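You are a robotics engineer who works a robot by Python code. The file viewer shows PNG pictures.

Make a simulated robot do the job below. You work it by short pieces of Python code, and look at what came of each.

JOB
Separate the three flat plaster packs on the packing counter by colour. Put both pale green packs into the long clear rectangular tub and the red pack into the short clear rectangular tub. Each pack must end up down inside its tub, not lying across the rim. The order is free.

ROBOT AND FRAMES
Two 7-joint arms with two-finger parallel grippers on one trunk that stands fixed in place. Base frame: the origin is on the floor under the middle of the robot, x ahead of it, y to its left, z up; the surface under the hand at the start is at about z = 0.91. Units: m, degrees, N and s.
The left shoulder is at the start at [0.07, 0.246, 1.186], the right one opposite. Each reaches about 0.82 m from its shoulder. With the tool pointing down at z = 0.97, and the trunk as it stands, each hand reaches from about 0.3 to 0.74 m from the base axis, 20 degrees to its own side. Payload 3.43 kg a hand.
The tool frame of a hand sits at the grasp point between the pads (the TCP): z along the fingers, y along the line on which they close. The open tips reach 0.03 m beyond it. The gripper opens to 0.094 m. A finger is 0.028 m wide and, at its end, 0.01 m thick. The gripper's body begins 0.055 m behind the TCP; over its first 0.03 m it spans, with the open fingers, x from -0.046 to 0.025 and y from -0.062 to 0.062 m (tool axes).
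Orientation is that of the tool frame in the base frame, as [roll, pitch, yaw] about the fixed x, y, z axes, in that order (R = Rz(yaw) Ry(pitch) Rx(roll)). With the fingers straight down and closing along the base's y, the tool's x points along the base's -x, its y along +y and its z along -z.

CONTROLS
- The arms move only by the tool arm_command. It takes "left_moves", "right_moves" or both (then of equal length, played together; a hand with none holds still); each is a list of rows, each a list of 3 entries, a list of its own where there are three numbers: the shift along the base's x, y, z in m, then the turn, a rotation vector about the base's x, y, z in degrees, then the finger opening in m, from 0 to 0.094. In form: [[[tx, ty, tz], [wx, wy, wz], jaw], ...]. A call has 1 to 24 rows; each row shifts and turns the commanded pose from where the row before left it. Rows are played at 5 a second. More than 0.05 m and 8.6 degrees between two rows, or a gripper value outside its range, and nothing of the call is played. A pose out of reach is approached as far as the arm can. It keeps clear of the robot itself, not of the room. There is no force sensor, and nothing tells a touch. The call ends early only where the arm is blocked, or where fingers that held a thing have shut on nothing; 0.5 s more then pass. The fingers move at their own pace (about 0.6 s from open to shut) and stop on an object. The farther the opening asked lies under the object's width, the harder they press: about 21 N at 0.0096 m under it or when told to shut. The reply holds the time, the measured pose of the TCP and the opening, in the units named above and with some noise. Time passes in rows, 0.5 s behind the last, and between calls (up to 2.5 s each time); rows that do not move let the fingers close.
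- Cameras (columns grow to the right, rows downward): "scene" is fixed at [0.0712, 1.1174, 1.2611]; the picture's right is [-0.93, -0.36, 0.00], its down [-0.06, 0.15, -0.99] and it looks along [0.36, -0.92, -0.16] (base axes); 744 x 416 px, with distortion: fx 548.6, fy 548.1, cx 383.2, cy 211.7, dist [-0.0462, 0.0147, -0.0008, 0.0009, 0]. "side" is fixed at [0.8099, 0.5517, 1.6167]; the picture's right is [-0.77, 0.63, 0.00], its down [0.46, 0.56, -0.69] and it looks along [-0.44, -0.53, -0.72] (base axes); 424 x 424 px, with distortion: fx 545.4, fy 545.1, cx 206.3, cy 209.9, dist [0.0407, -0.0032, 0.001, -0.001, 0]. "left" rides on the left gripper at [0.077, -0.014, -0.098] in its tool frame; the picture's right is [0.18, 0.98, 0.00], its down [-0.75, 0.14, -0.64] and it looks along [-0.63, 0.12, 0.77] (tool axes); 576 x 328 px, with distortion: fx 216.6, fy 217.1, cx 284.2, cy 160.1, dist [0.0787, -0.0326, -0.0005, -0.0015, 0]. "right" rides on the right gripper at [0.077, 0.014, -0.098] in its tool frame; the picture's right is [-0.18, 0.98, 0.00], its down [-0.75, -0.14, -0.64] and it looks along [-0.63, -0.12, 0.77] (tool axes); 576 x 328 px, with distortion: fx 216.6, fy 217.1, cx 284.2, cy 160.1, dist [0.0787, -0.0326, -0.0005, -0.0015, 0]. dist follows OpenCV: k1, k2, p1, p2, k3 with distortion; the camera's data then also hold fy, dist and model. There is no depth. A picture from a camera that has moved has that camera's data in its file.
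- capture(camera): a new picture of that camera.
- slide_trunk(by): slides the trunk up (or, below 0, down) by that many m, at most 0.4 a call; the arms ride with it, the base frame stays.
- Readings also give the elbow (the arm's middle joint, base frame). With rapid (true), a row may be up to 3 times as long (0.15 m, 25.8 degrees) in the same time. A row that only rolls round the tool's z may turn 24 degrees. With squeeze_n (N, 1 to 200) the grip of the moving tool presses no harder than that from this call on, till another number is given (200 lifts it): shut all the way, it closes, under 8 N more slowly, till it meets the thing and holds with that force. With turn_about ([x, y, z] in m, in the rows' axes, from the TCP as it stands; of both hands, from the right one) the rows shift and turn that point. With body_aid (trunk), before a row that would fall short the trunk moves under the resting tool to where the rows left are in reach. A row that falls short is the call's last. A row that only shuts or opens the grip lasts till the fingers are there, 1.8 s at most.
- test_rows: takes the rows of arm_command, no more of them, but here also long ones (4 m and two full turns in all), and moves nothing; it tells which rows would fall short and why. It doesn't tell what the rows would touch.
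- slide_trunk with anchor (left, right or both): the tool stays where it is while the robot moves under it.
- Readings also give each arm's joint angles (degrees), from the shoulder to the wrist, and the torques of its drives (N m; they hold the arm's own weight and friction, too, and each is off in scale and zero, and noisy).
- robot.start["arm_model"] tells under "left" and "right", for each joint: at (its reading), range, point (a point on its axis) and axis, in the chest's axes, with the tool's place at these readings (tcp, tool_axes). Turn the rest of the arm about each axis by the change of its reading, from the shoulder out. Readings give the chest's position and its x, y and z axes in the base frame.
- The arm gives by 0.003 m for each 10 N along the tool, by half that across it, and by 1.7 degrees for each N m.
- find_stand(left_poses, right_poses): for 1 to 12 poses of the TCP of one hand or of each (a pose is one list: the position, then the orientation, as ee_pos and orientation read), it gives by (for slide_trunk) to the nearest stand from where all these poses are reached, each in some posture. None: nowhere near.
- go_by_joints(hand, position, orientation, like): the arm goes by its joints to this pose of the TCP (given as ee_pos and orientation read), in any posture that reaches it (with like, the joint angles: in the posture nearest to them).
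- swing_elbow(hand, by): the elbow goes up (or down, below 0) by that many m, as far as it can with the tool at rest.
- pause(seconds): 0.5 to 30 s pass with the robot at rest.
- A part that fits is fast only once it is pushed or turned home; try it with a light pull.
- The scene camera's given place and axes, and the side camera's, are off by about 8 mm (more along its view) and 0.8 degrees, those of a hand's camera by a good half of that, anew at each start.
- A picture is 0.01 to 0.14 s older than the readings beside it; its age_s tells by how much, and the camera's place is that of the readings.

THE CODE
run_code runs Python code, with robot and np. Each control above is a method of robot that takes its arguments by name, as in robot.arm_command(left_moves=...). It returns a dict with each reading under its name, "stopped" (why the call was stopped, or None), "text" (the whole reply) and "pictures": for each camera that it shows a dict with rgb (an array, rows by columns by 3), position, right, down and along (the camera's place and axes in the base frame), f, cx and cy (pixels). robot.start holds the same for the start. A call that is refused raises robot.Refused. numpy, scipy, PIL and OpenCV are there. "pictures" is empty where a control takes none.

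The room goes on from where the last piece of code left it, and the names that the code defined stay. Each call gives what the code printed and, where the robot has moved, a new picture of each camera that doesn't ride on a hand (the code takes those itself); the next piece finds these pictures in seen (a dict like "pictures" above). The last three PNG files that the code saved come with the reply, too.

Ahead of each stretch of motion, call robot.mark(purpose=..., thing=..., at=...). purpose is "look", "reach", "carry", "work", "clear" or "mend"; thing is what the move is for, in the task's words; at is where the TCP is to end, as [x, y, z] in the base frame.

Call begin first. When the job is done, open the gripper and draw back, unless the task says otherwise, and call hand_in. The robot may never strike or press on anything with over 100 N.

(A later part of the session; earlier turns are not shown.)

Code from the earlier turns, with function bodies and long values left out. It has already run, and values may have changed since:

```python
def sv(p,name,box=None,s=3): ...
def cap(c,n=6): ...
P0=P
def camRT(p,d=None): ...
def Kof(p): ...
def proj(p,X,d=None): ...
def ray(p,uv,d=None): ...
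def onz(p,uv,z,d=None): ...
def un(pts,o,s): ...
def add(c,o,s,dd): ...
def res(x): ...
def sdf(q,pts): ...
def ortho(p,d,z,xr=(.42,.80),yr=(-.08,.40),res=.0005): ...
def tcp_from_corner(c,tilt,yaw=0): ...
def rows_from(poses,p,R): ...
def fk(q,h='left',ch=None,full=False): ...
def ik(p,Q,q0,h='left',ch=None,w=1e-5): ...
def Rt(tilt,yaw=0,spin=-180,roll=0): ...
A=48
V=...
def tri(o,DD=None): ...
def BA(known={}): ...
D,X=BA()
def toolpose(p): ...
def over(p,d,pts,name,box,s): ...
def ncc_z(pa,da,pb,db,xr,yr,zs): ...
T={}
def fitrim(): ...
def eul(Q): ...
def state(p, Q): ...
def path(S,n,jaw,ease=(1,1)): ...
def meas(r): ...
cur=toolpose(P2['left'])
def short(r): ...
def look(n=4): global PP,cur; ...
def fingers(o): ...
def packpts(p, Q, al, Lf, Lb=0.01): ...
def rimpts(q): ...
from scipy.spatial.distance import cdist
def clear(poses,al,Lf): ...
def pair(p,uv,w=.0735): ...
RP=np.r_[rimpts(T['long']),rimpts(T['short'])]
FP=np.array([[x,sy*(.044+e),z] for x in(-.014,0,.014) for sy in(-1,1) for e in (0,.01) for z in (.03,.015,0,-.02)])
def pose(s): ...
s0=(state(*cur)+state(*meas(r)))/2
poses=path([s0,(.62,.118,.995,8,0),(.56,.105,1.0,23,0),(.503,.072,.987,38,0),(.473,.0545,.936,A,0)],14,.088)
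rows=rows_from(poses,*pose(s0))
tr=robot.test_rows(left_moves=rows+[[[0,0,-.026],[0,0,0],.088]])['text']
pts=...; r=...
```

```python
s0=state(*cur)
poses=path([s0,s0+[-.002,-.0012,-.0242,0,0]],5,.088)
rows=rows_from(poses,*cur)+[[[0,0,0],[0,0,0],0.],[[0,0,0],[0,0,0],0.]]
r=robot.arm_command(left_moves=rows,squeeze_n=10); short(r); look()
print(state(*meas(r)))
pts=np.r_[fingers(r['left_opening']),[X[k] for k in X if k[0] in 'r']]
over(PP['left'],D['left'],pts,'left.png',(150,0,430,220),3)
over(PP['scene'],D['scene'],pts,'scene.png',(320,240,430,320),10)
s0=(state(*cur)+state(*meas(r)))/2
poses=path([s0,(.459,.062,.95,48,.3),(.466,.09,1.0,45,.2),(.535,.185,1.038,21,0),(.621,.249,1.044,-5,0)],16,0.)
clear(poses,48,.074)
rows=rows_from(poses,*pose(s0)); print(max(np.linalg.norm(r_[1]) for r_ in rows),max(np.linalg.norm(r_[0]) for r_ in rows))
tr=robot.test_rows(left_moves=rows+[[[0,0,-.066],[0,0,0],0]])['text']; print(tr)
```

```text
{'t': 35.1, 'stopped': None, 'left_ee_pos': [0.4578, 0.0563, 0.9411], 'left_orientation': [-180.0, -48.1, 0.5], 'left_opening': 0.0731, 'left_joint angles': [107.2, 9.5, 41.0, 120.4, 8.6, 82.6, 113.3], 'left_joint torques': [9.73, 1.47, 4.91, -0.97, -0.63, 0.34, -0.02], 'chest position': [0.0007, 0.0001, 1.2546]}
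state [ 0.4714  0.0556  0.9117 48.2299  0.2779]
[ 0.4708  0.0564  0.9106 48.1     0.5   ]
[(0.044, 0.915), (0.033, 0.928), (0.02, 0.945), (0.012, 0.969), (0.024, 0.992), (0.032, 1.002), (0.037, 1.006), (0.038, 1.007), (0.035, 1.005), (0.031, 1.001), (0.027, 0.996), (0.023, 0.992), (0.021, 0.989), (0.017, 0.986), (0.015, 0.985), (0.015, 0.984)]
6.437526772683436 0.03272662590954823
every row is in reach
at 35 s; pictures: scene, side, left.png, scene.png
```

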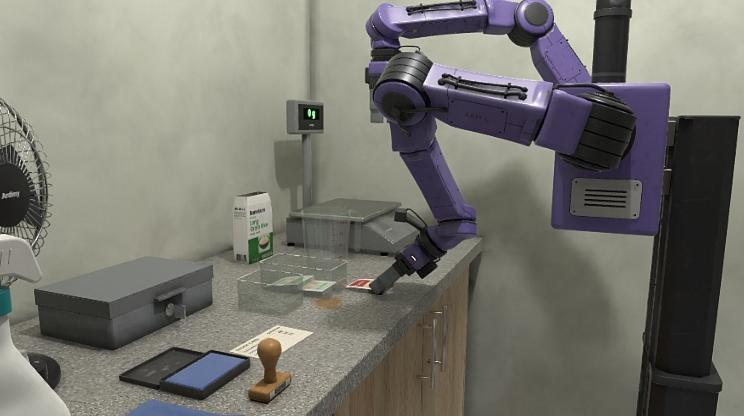

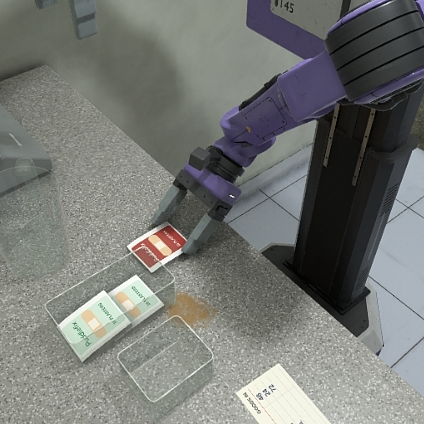

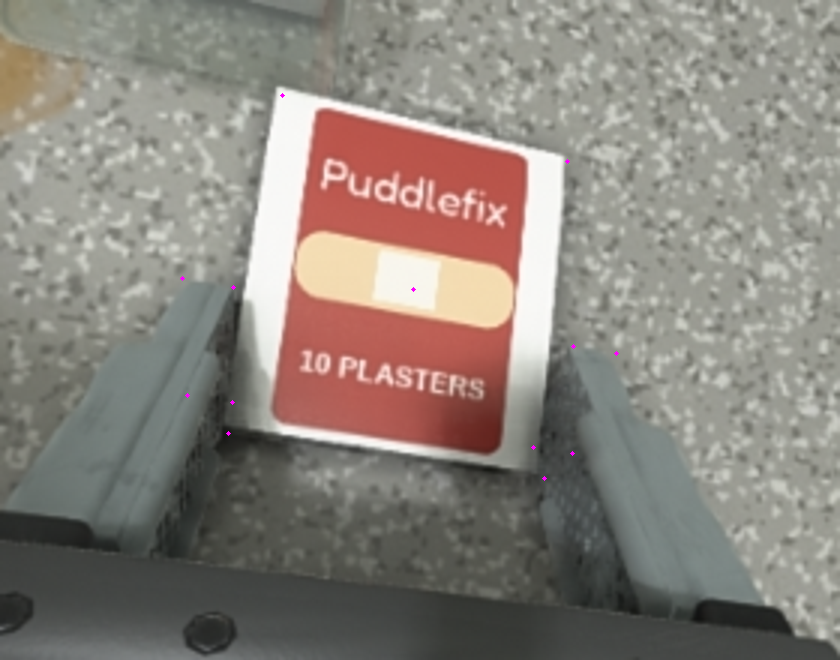

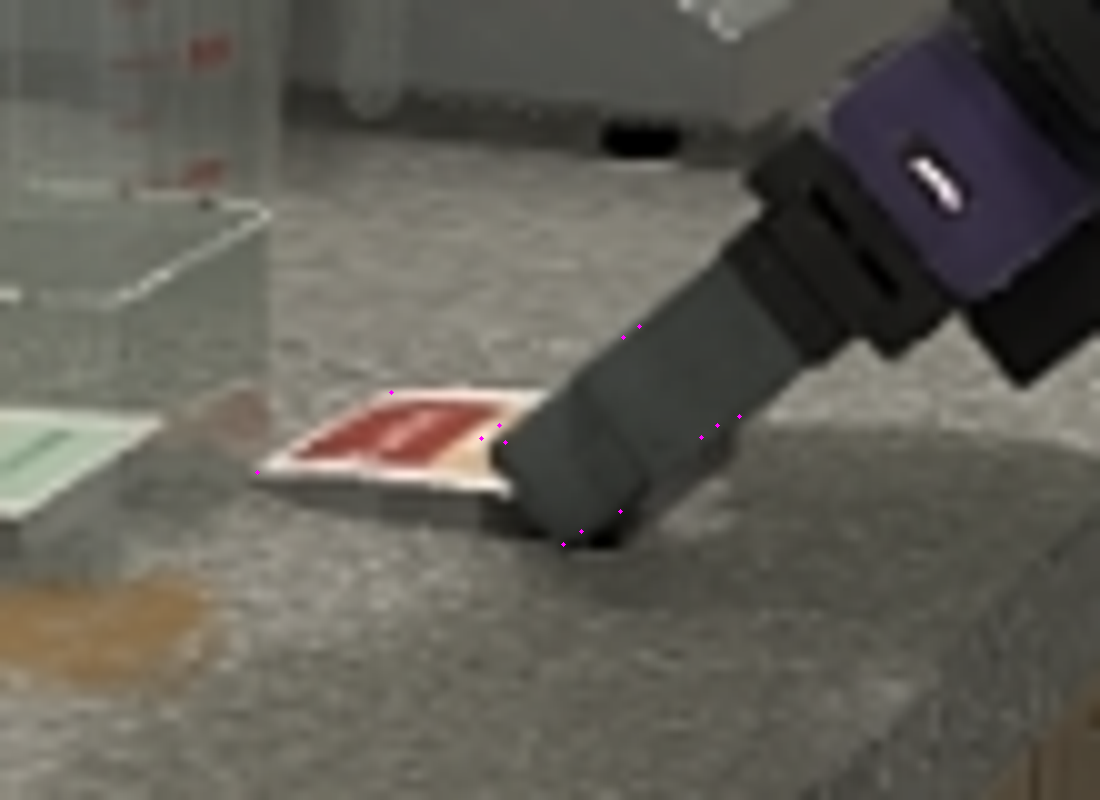

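```python
poses=path([s0,(.459,.062,.95,48,.3),(.466,.09,1.0,45,.2),(.535,.185,1.036,23,0),(.617,.2492,1.040,0,0)],16,0.)
rows=rows_from(poses,*pose(s0))
tr=robot.test_rows(left_moves=rows+[[[0,0,-.066],[0,0,0],0]])['text']; print(tr)
if tr.startswith('every'):
    robot.mark(purpose='carry',thing='red plaster pack',at=[float(v) for v in tcp_from_corner((.617,.249,.975),0)])
    r=robot.arm_command(left_moves=rows); short(r); look(); print(state(*meas(r)))
    pts=np.r_[fingers(r['left_opening']),rimpts(T['short'])[::3]]
    over(PP['left'],D['left'],pts,'left.png',(190,0,390,190),5)
    over(PP['scene'],D['scene'],pts,'scene.png',(210,190,350,330),7)
    over(PP['side'],D['side'],pts,'side.png',(60,230,260,420),5)
```

```text
every row is in reach
{'t': 38.8, 'stopped': None, 'left_ee_pos': [0.6312, 0.2473, 1.0704], 'left_orientation': [-179.9, 0.1, 0.0], 'left_opening': 0.0726, 'left_joint angles': [113.3, 26.7, 46.8, 64.2, 98.8, 86.6, -1.0], 'left_joint torques': [13.43, -2.07, 5.2, -5.02, -0.14, 0.13, -0.03], 'chest position': [0.0007, 0.0003, 1.2552]}
state [0.617  0.2465 1.0411 0.114  0.0639]
[ 0.6171  0.2474  1.0404 -0.1    -0.0002]
at 39 s; pictures: scene, side, left.png, scene.png, side.png
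```

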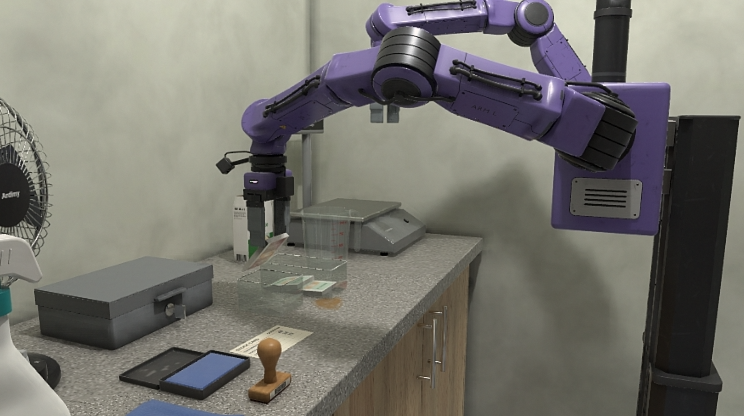

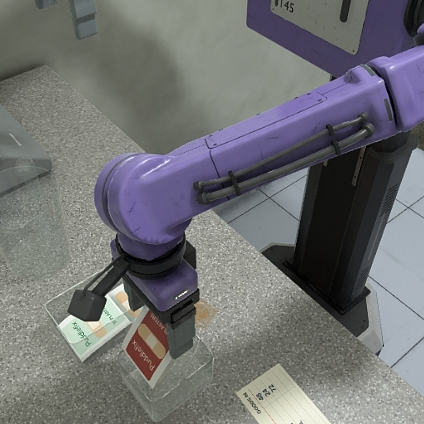

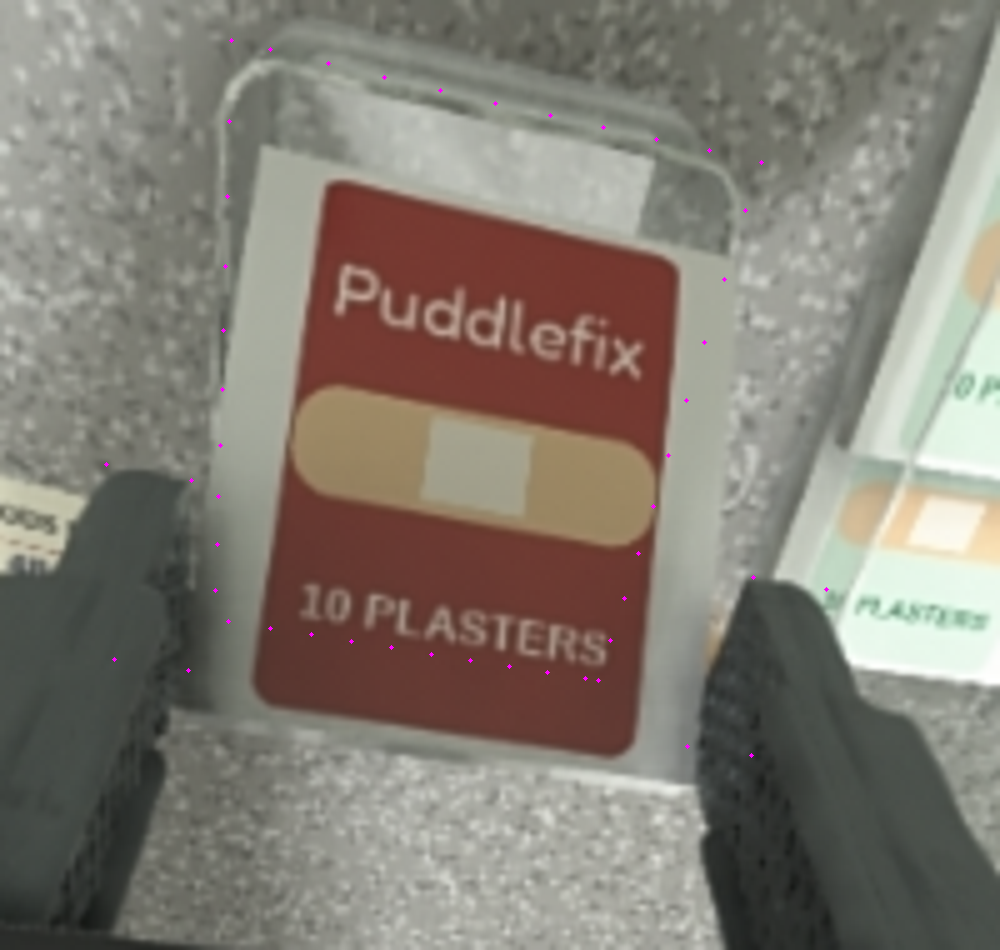

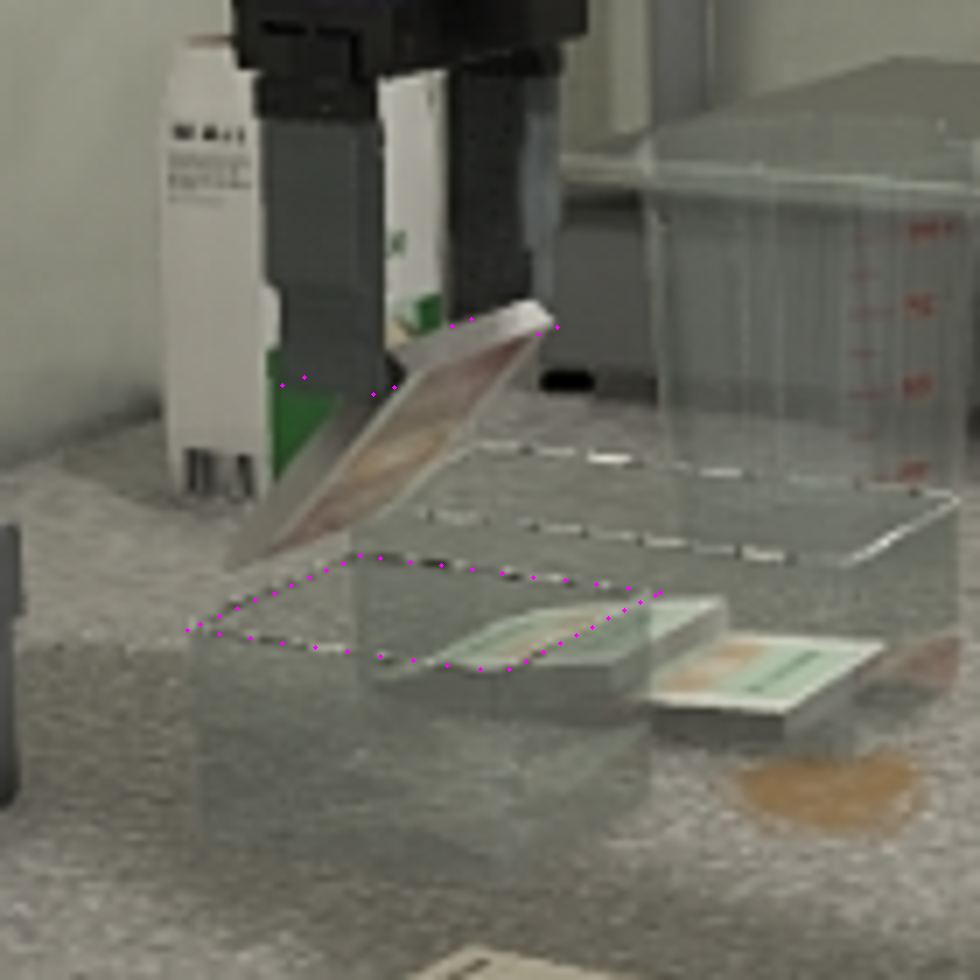

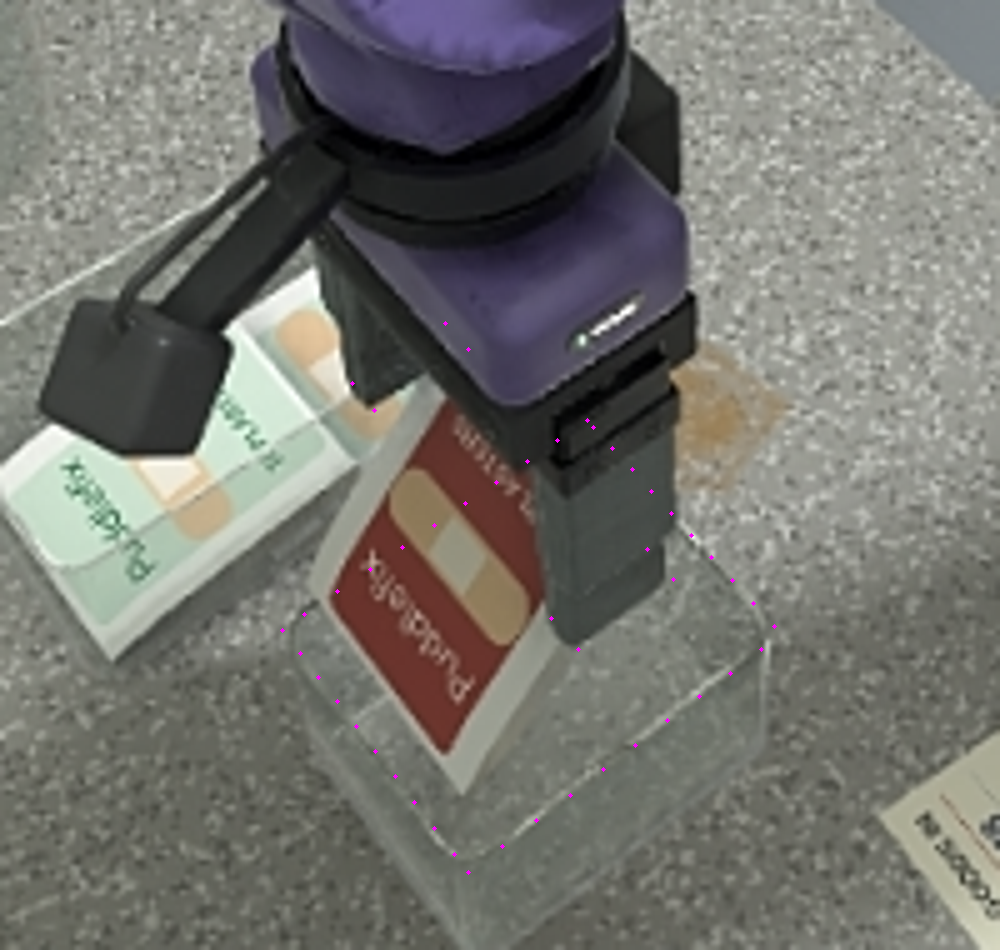

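```python
print(pair(PP['left'],un([(261,143),(738,258)],(190,0),5)))
print(pair(PP['left'],un([(174,708),(699,786)],(190,0),5)))
print(onz(PP['left'],un([(222,140),(220,280),(736,205),(729,240),(330,74),(480,106),(670,153)],(190,0),5),.9705,D['left']))
V['l']=('left',PP['left']);V['s']=('side',PP['side']);V['c']=('scene',PP['scene'])
print(tri({'l':un((261,143),(190,0),5),'s':un((463,797),(60,230),5),'c':un((224,570),(210,190),7)}),tri({'l':un((738,258),(190,0),5),'s':un((308,586),(60,230),5)}))
```

```text
[[0.6708 0.2836 0.9843]
 [0.6693 0.2101 0.9843]
 [0.6701 0.2468 0.9843]]
[[0.6165 0.2831 1.0497]
 [0.6164 0.2096 1.0497]
 [0.6164 0.2463 1.0497]]
[[0.6674 0.2913 0.9705]
 [0.6473 0.2911 0.9705]
 [0.6739 0.2094 0.9705]
 [0.6689 0.2088 0.9705]
 [0.679  0.2756 0.9705]
 [0.6794 0.2527 0.9705]
 [0.6788 0.2221 0.9705]]
[0.6726 0.2825 0.9859] [0.671  0.211  0.9877]
at 39 s; pictures: none, as the robot has not moved
```

```python
s0=state(*cur)
poses=path([s0,s0+[-.0006,.0032,-.010,0,0],s0+[-.001,.0033,-.0648,0,0]],7,0.)
r=robot.arm_command(left_moves=rows_from(poses,*cur)); short(r)
if r['stopped'] is None and r['left_opening']>.07:
    robot.mark(purpose='clear',thing='red plaster pack',at=r['left_ee_pos'])
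    r=robot.arm_command(left_moves=[[[0,0,0],[0,0,0],.094]]); short(r)
look(); print(state(*meas(r)))
pts=np.r_[fingers(r['left_opening']),rimpts(T['short'])[::3]]
over(PP['left'],D['left'],pts,'left.png',(150,0,430,220),4)
over(PP['scene'],D['scene'],pts,'scene.png',(210,220,380,330),7)
```

```text
{'t': 40.6, 'stopped': None, 'left_ee_pos': [0.6315, 0.2523, 1.0084], 'left_orientation': [-179.9, 0.1, 0.0], 'left_opening': 0.0726, 'left_joint angles': [106.3, 26.8, 47.2, 63.0, 98.3, 79.7, 1.6], 'left_joint torques': [13.33, -0.87, 5.45, -4.42, -0.12, -0.09, 0.0], 'chest position': [0.0007, 0.0002, 1.2552]}
{'t': 41.2, 'stopped': None, 'left_ee_pos': [0.6316, 0.2524, 1.0079], 'left_orientation': [-179.9, 0.1, 0.0], 'left_opening': 0.0934, 'left_joint angles': [106.2, 26.7, 47.2, 62.9, 98.3, 79.7, 1.6], 'left_joint torques': [13.37, -1.8, 5.34, -4.4, -0.15, 0.06, -0.05], 'chest position': [0.0007, 0.0002, 1.2552]}
state [ 0.6167  0.2503  0.9767 -0.0336  0.0215]
[ 0.6175  0.2525  0.9779 -0.1    -0.0002]
at 41 s; pictures: scene, side, left.png, scene.png
```

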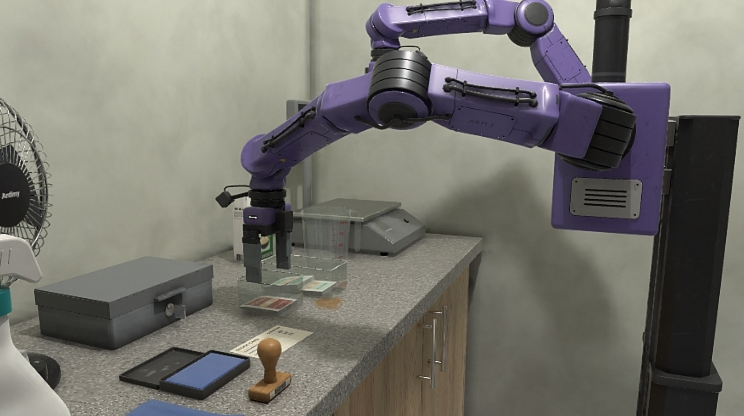

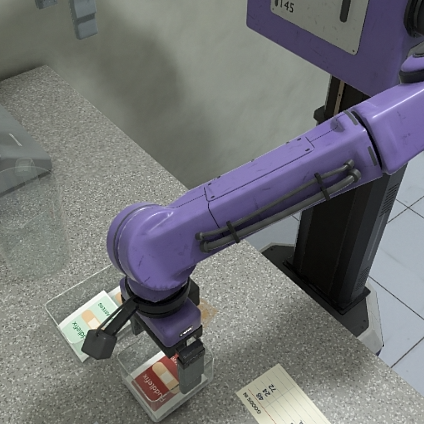

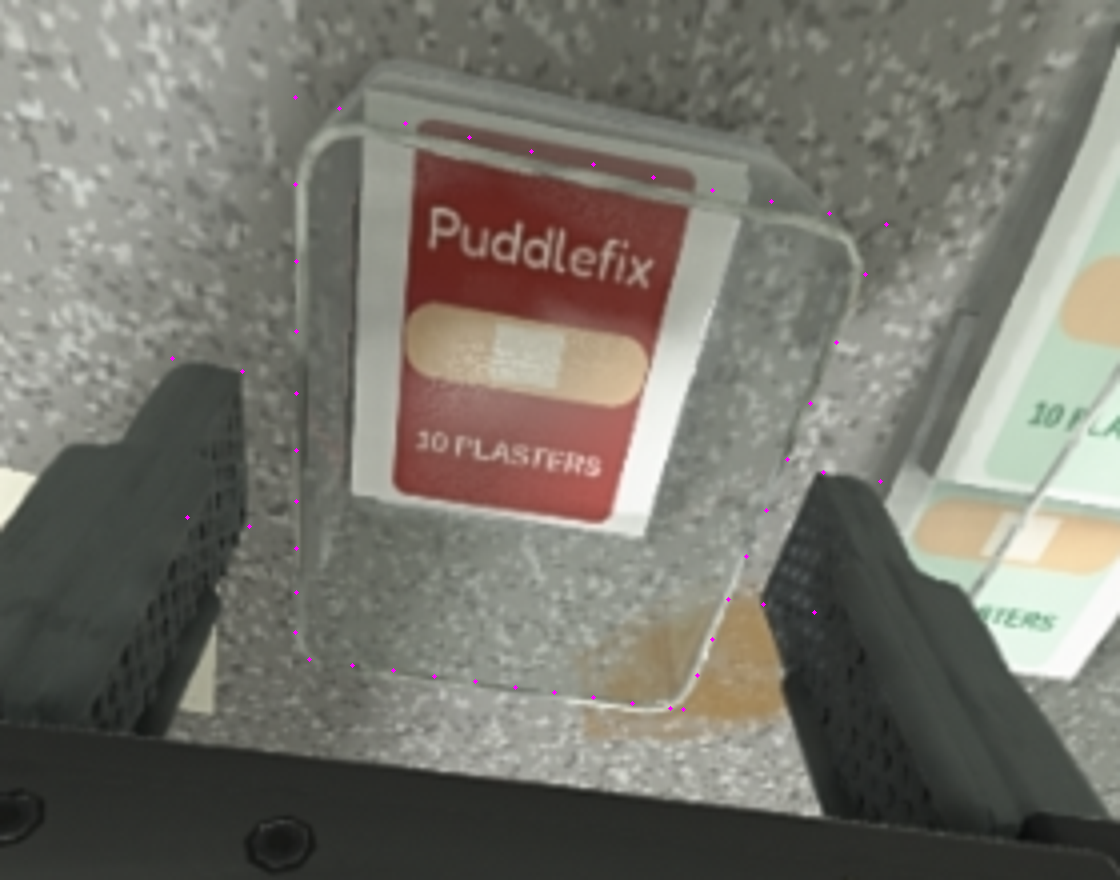

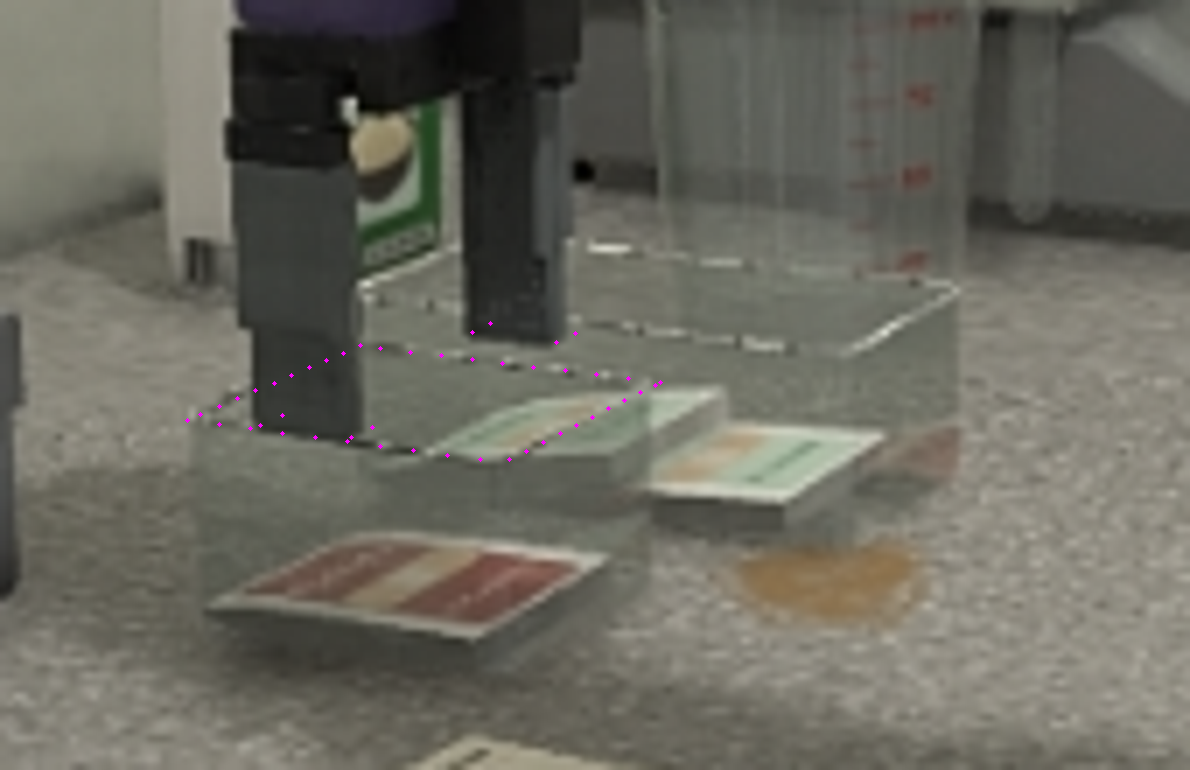

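```python
s0=state(*cur)
poses=path([s0,(.605,.252,1.02,2,0),(.47,.29,1.12,12,0)],10,.094)
rows=rows_from(poses,*pose(s0))
tr=robot.test_rows(left_moves=rows)['text']; print(tr)
if tr.startswith('every'):
    robot.mark(purpose='clear',thing='red plaster pack',at=[float(v) for v in poses[-1][0]])
    r=robot.arm_command(left_moves=rows); short(r); look()
    sv(PP['left'],'left.png',None,2)
    sv({'rgb':np.hstack([P0['side']['rgb'][170:424,0:330],PP['side']['rgb'][170:424,0:330]])},'side.png',None,2.4)
    sv({'rgb':np.vstack([P0['scene']['rgb'][170:416,0:500],PP['scene']['rgb'][170:416,0:500]])},'scene.png',None,2.2)
```

```text
every row is in reach
{'t': 43.8, 'stopped': None, 'left_ee_pos': [0.4769, 0.2907, 1.1507], 'left_orientation': [179.9, -12.1, -0.1], 'left_opening': 0.0934, 'left_joint angles': [150.5, 60.2, 34.8, 117.1, 81.2, 84.2, 18.8], 'left_joint torques': [8.01, -7.45, 6.87, -2.99, -0.28, -0.12, 0.04], 'chest position': [0.0008, 0.0001, 1.2551]}
state [ 0.4692  0.2905  1.1181 12.2211 -0.1475]
at 44 s; pictures: scene, side, left.png, side.png, scene.png
```

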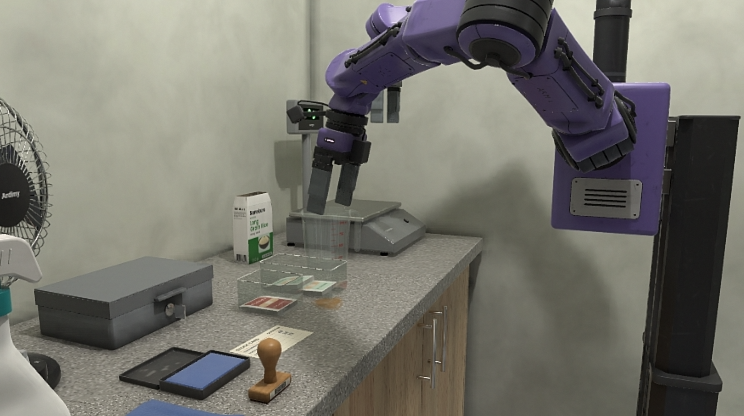

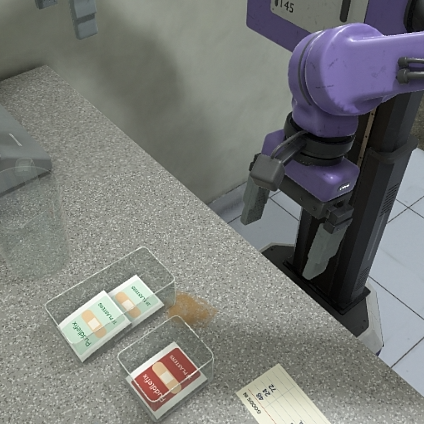

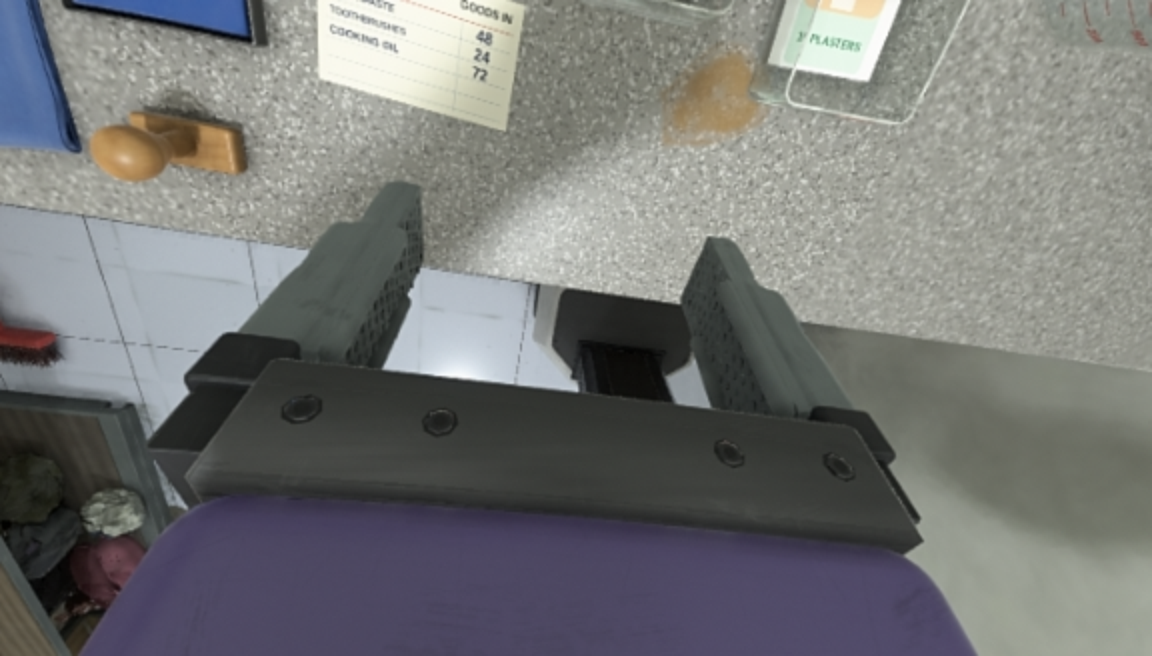

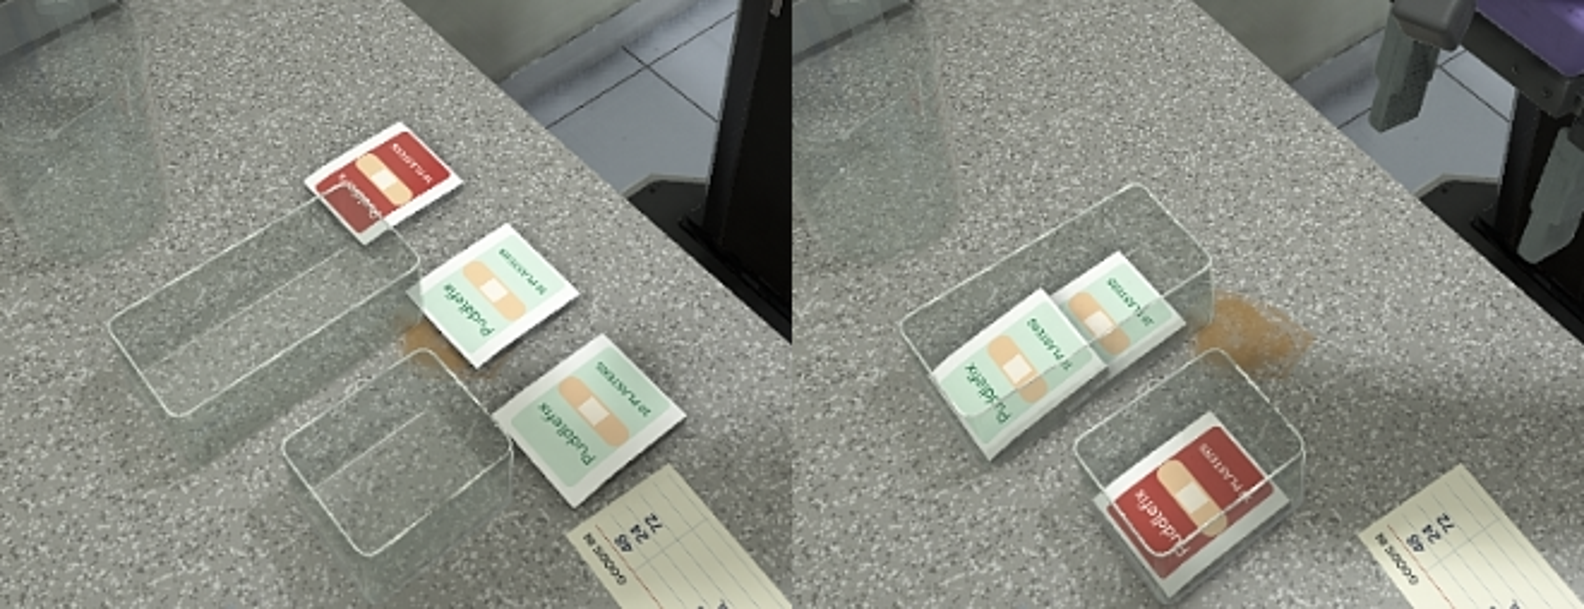

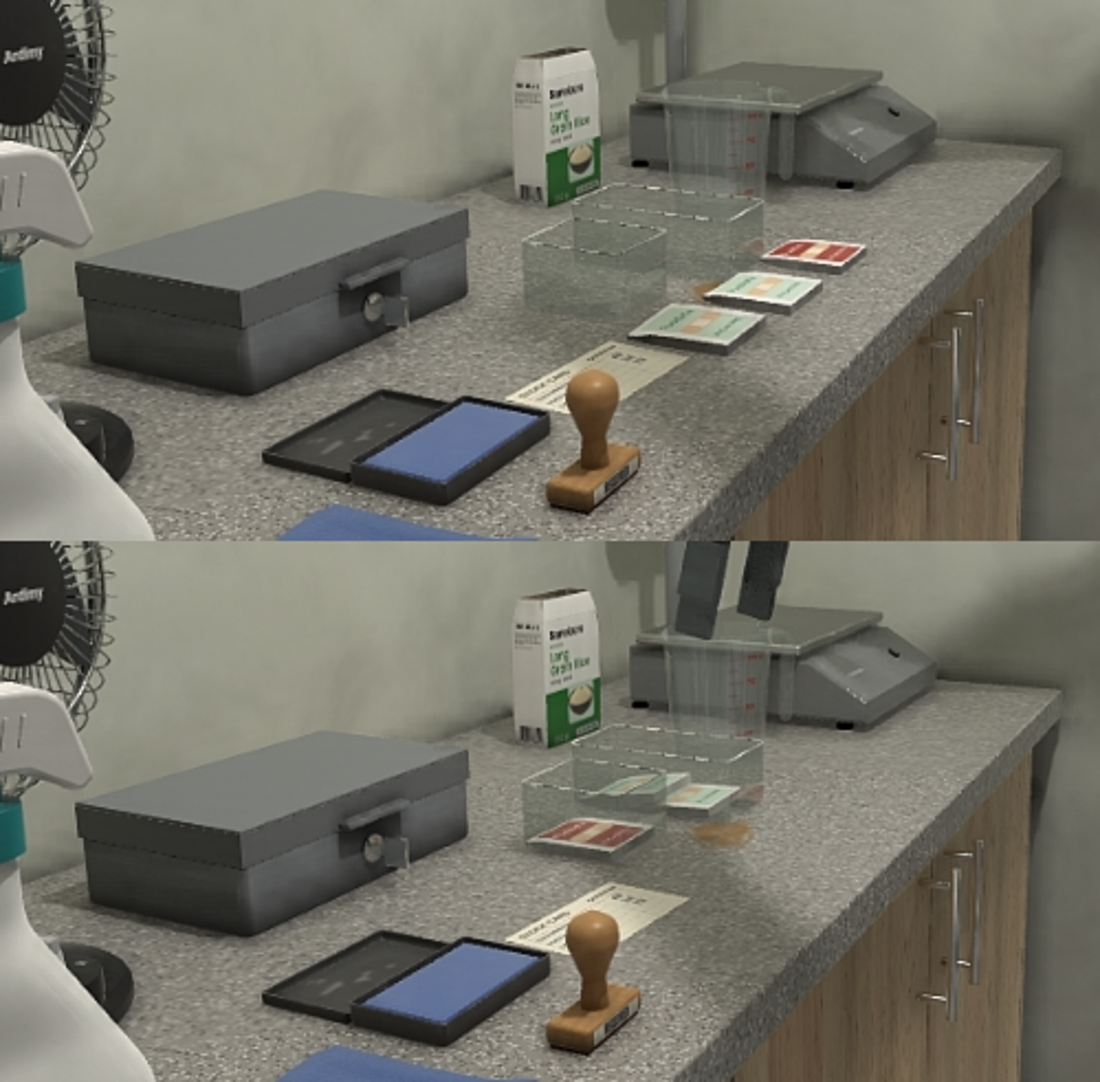

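Request:
hand_in()

```text
Handed in.
```

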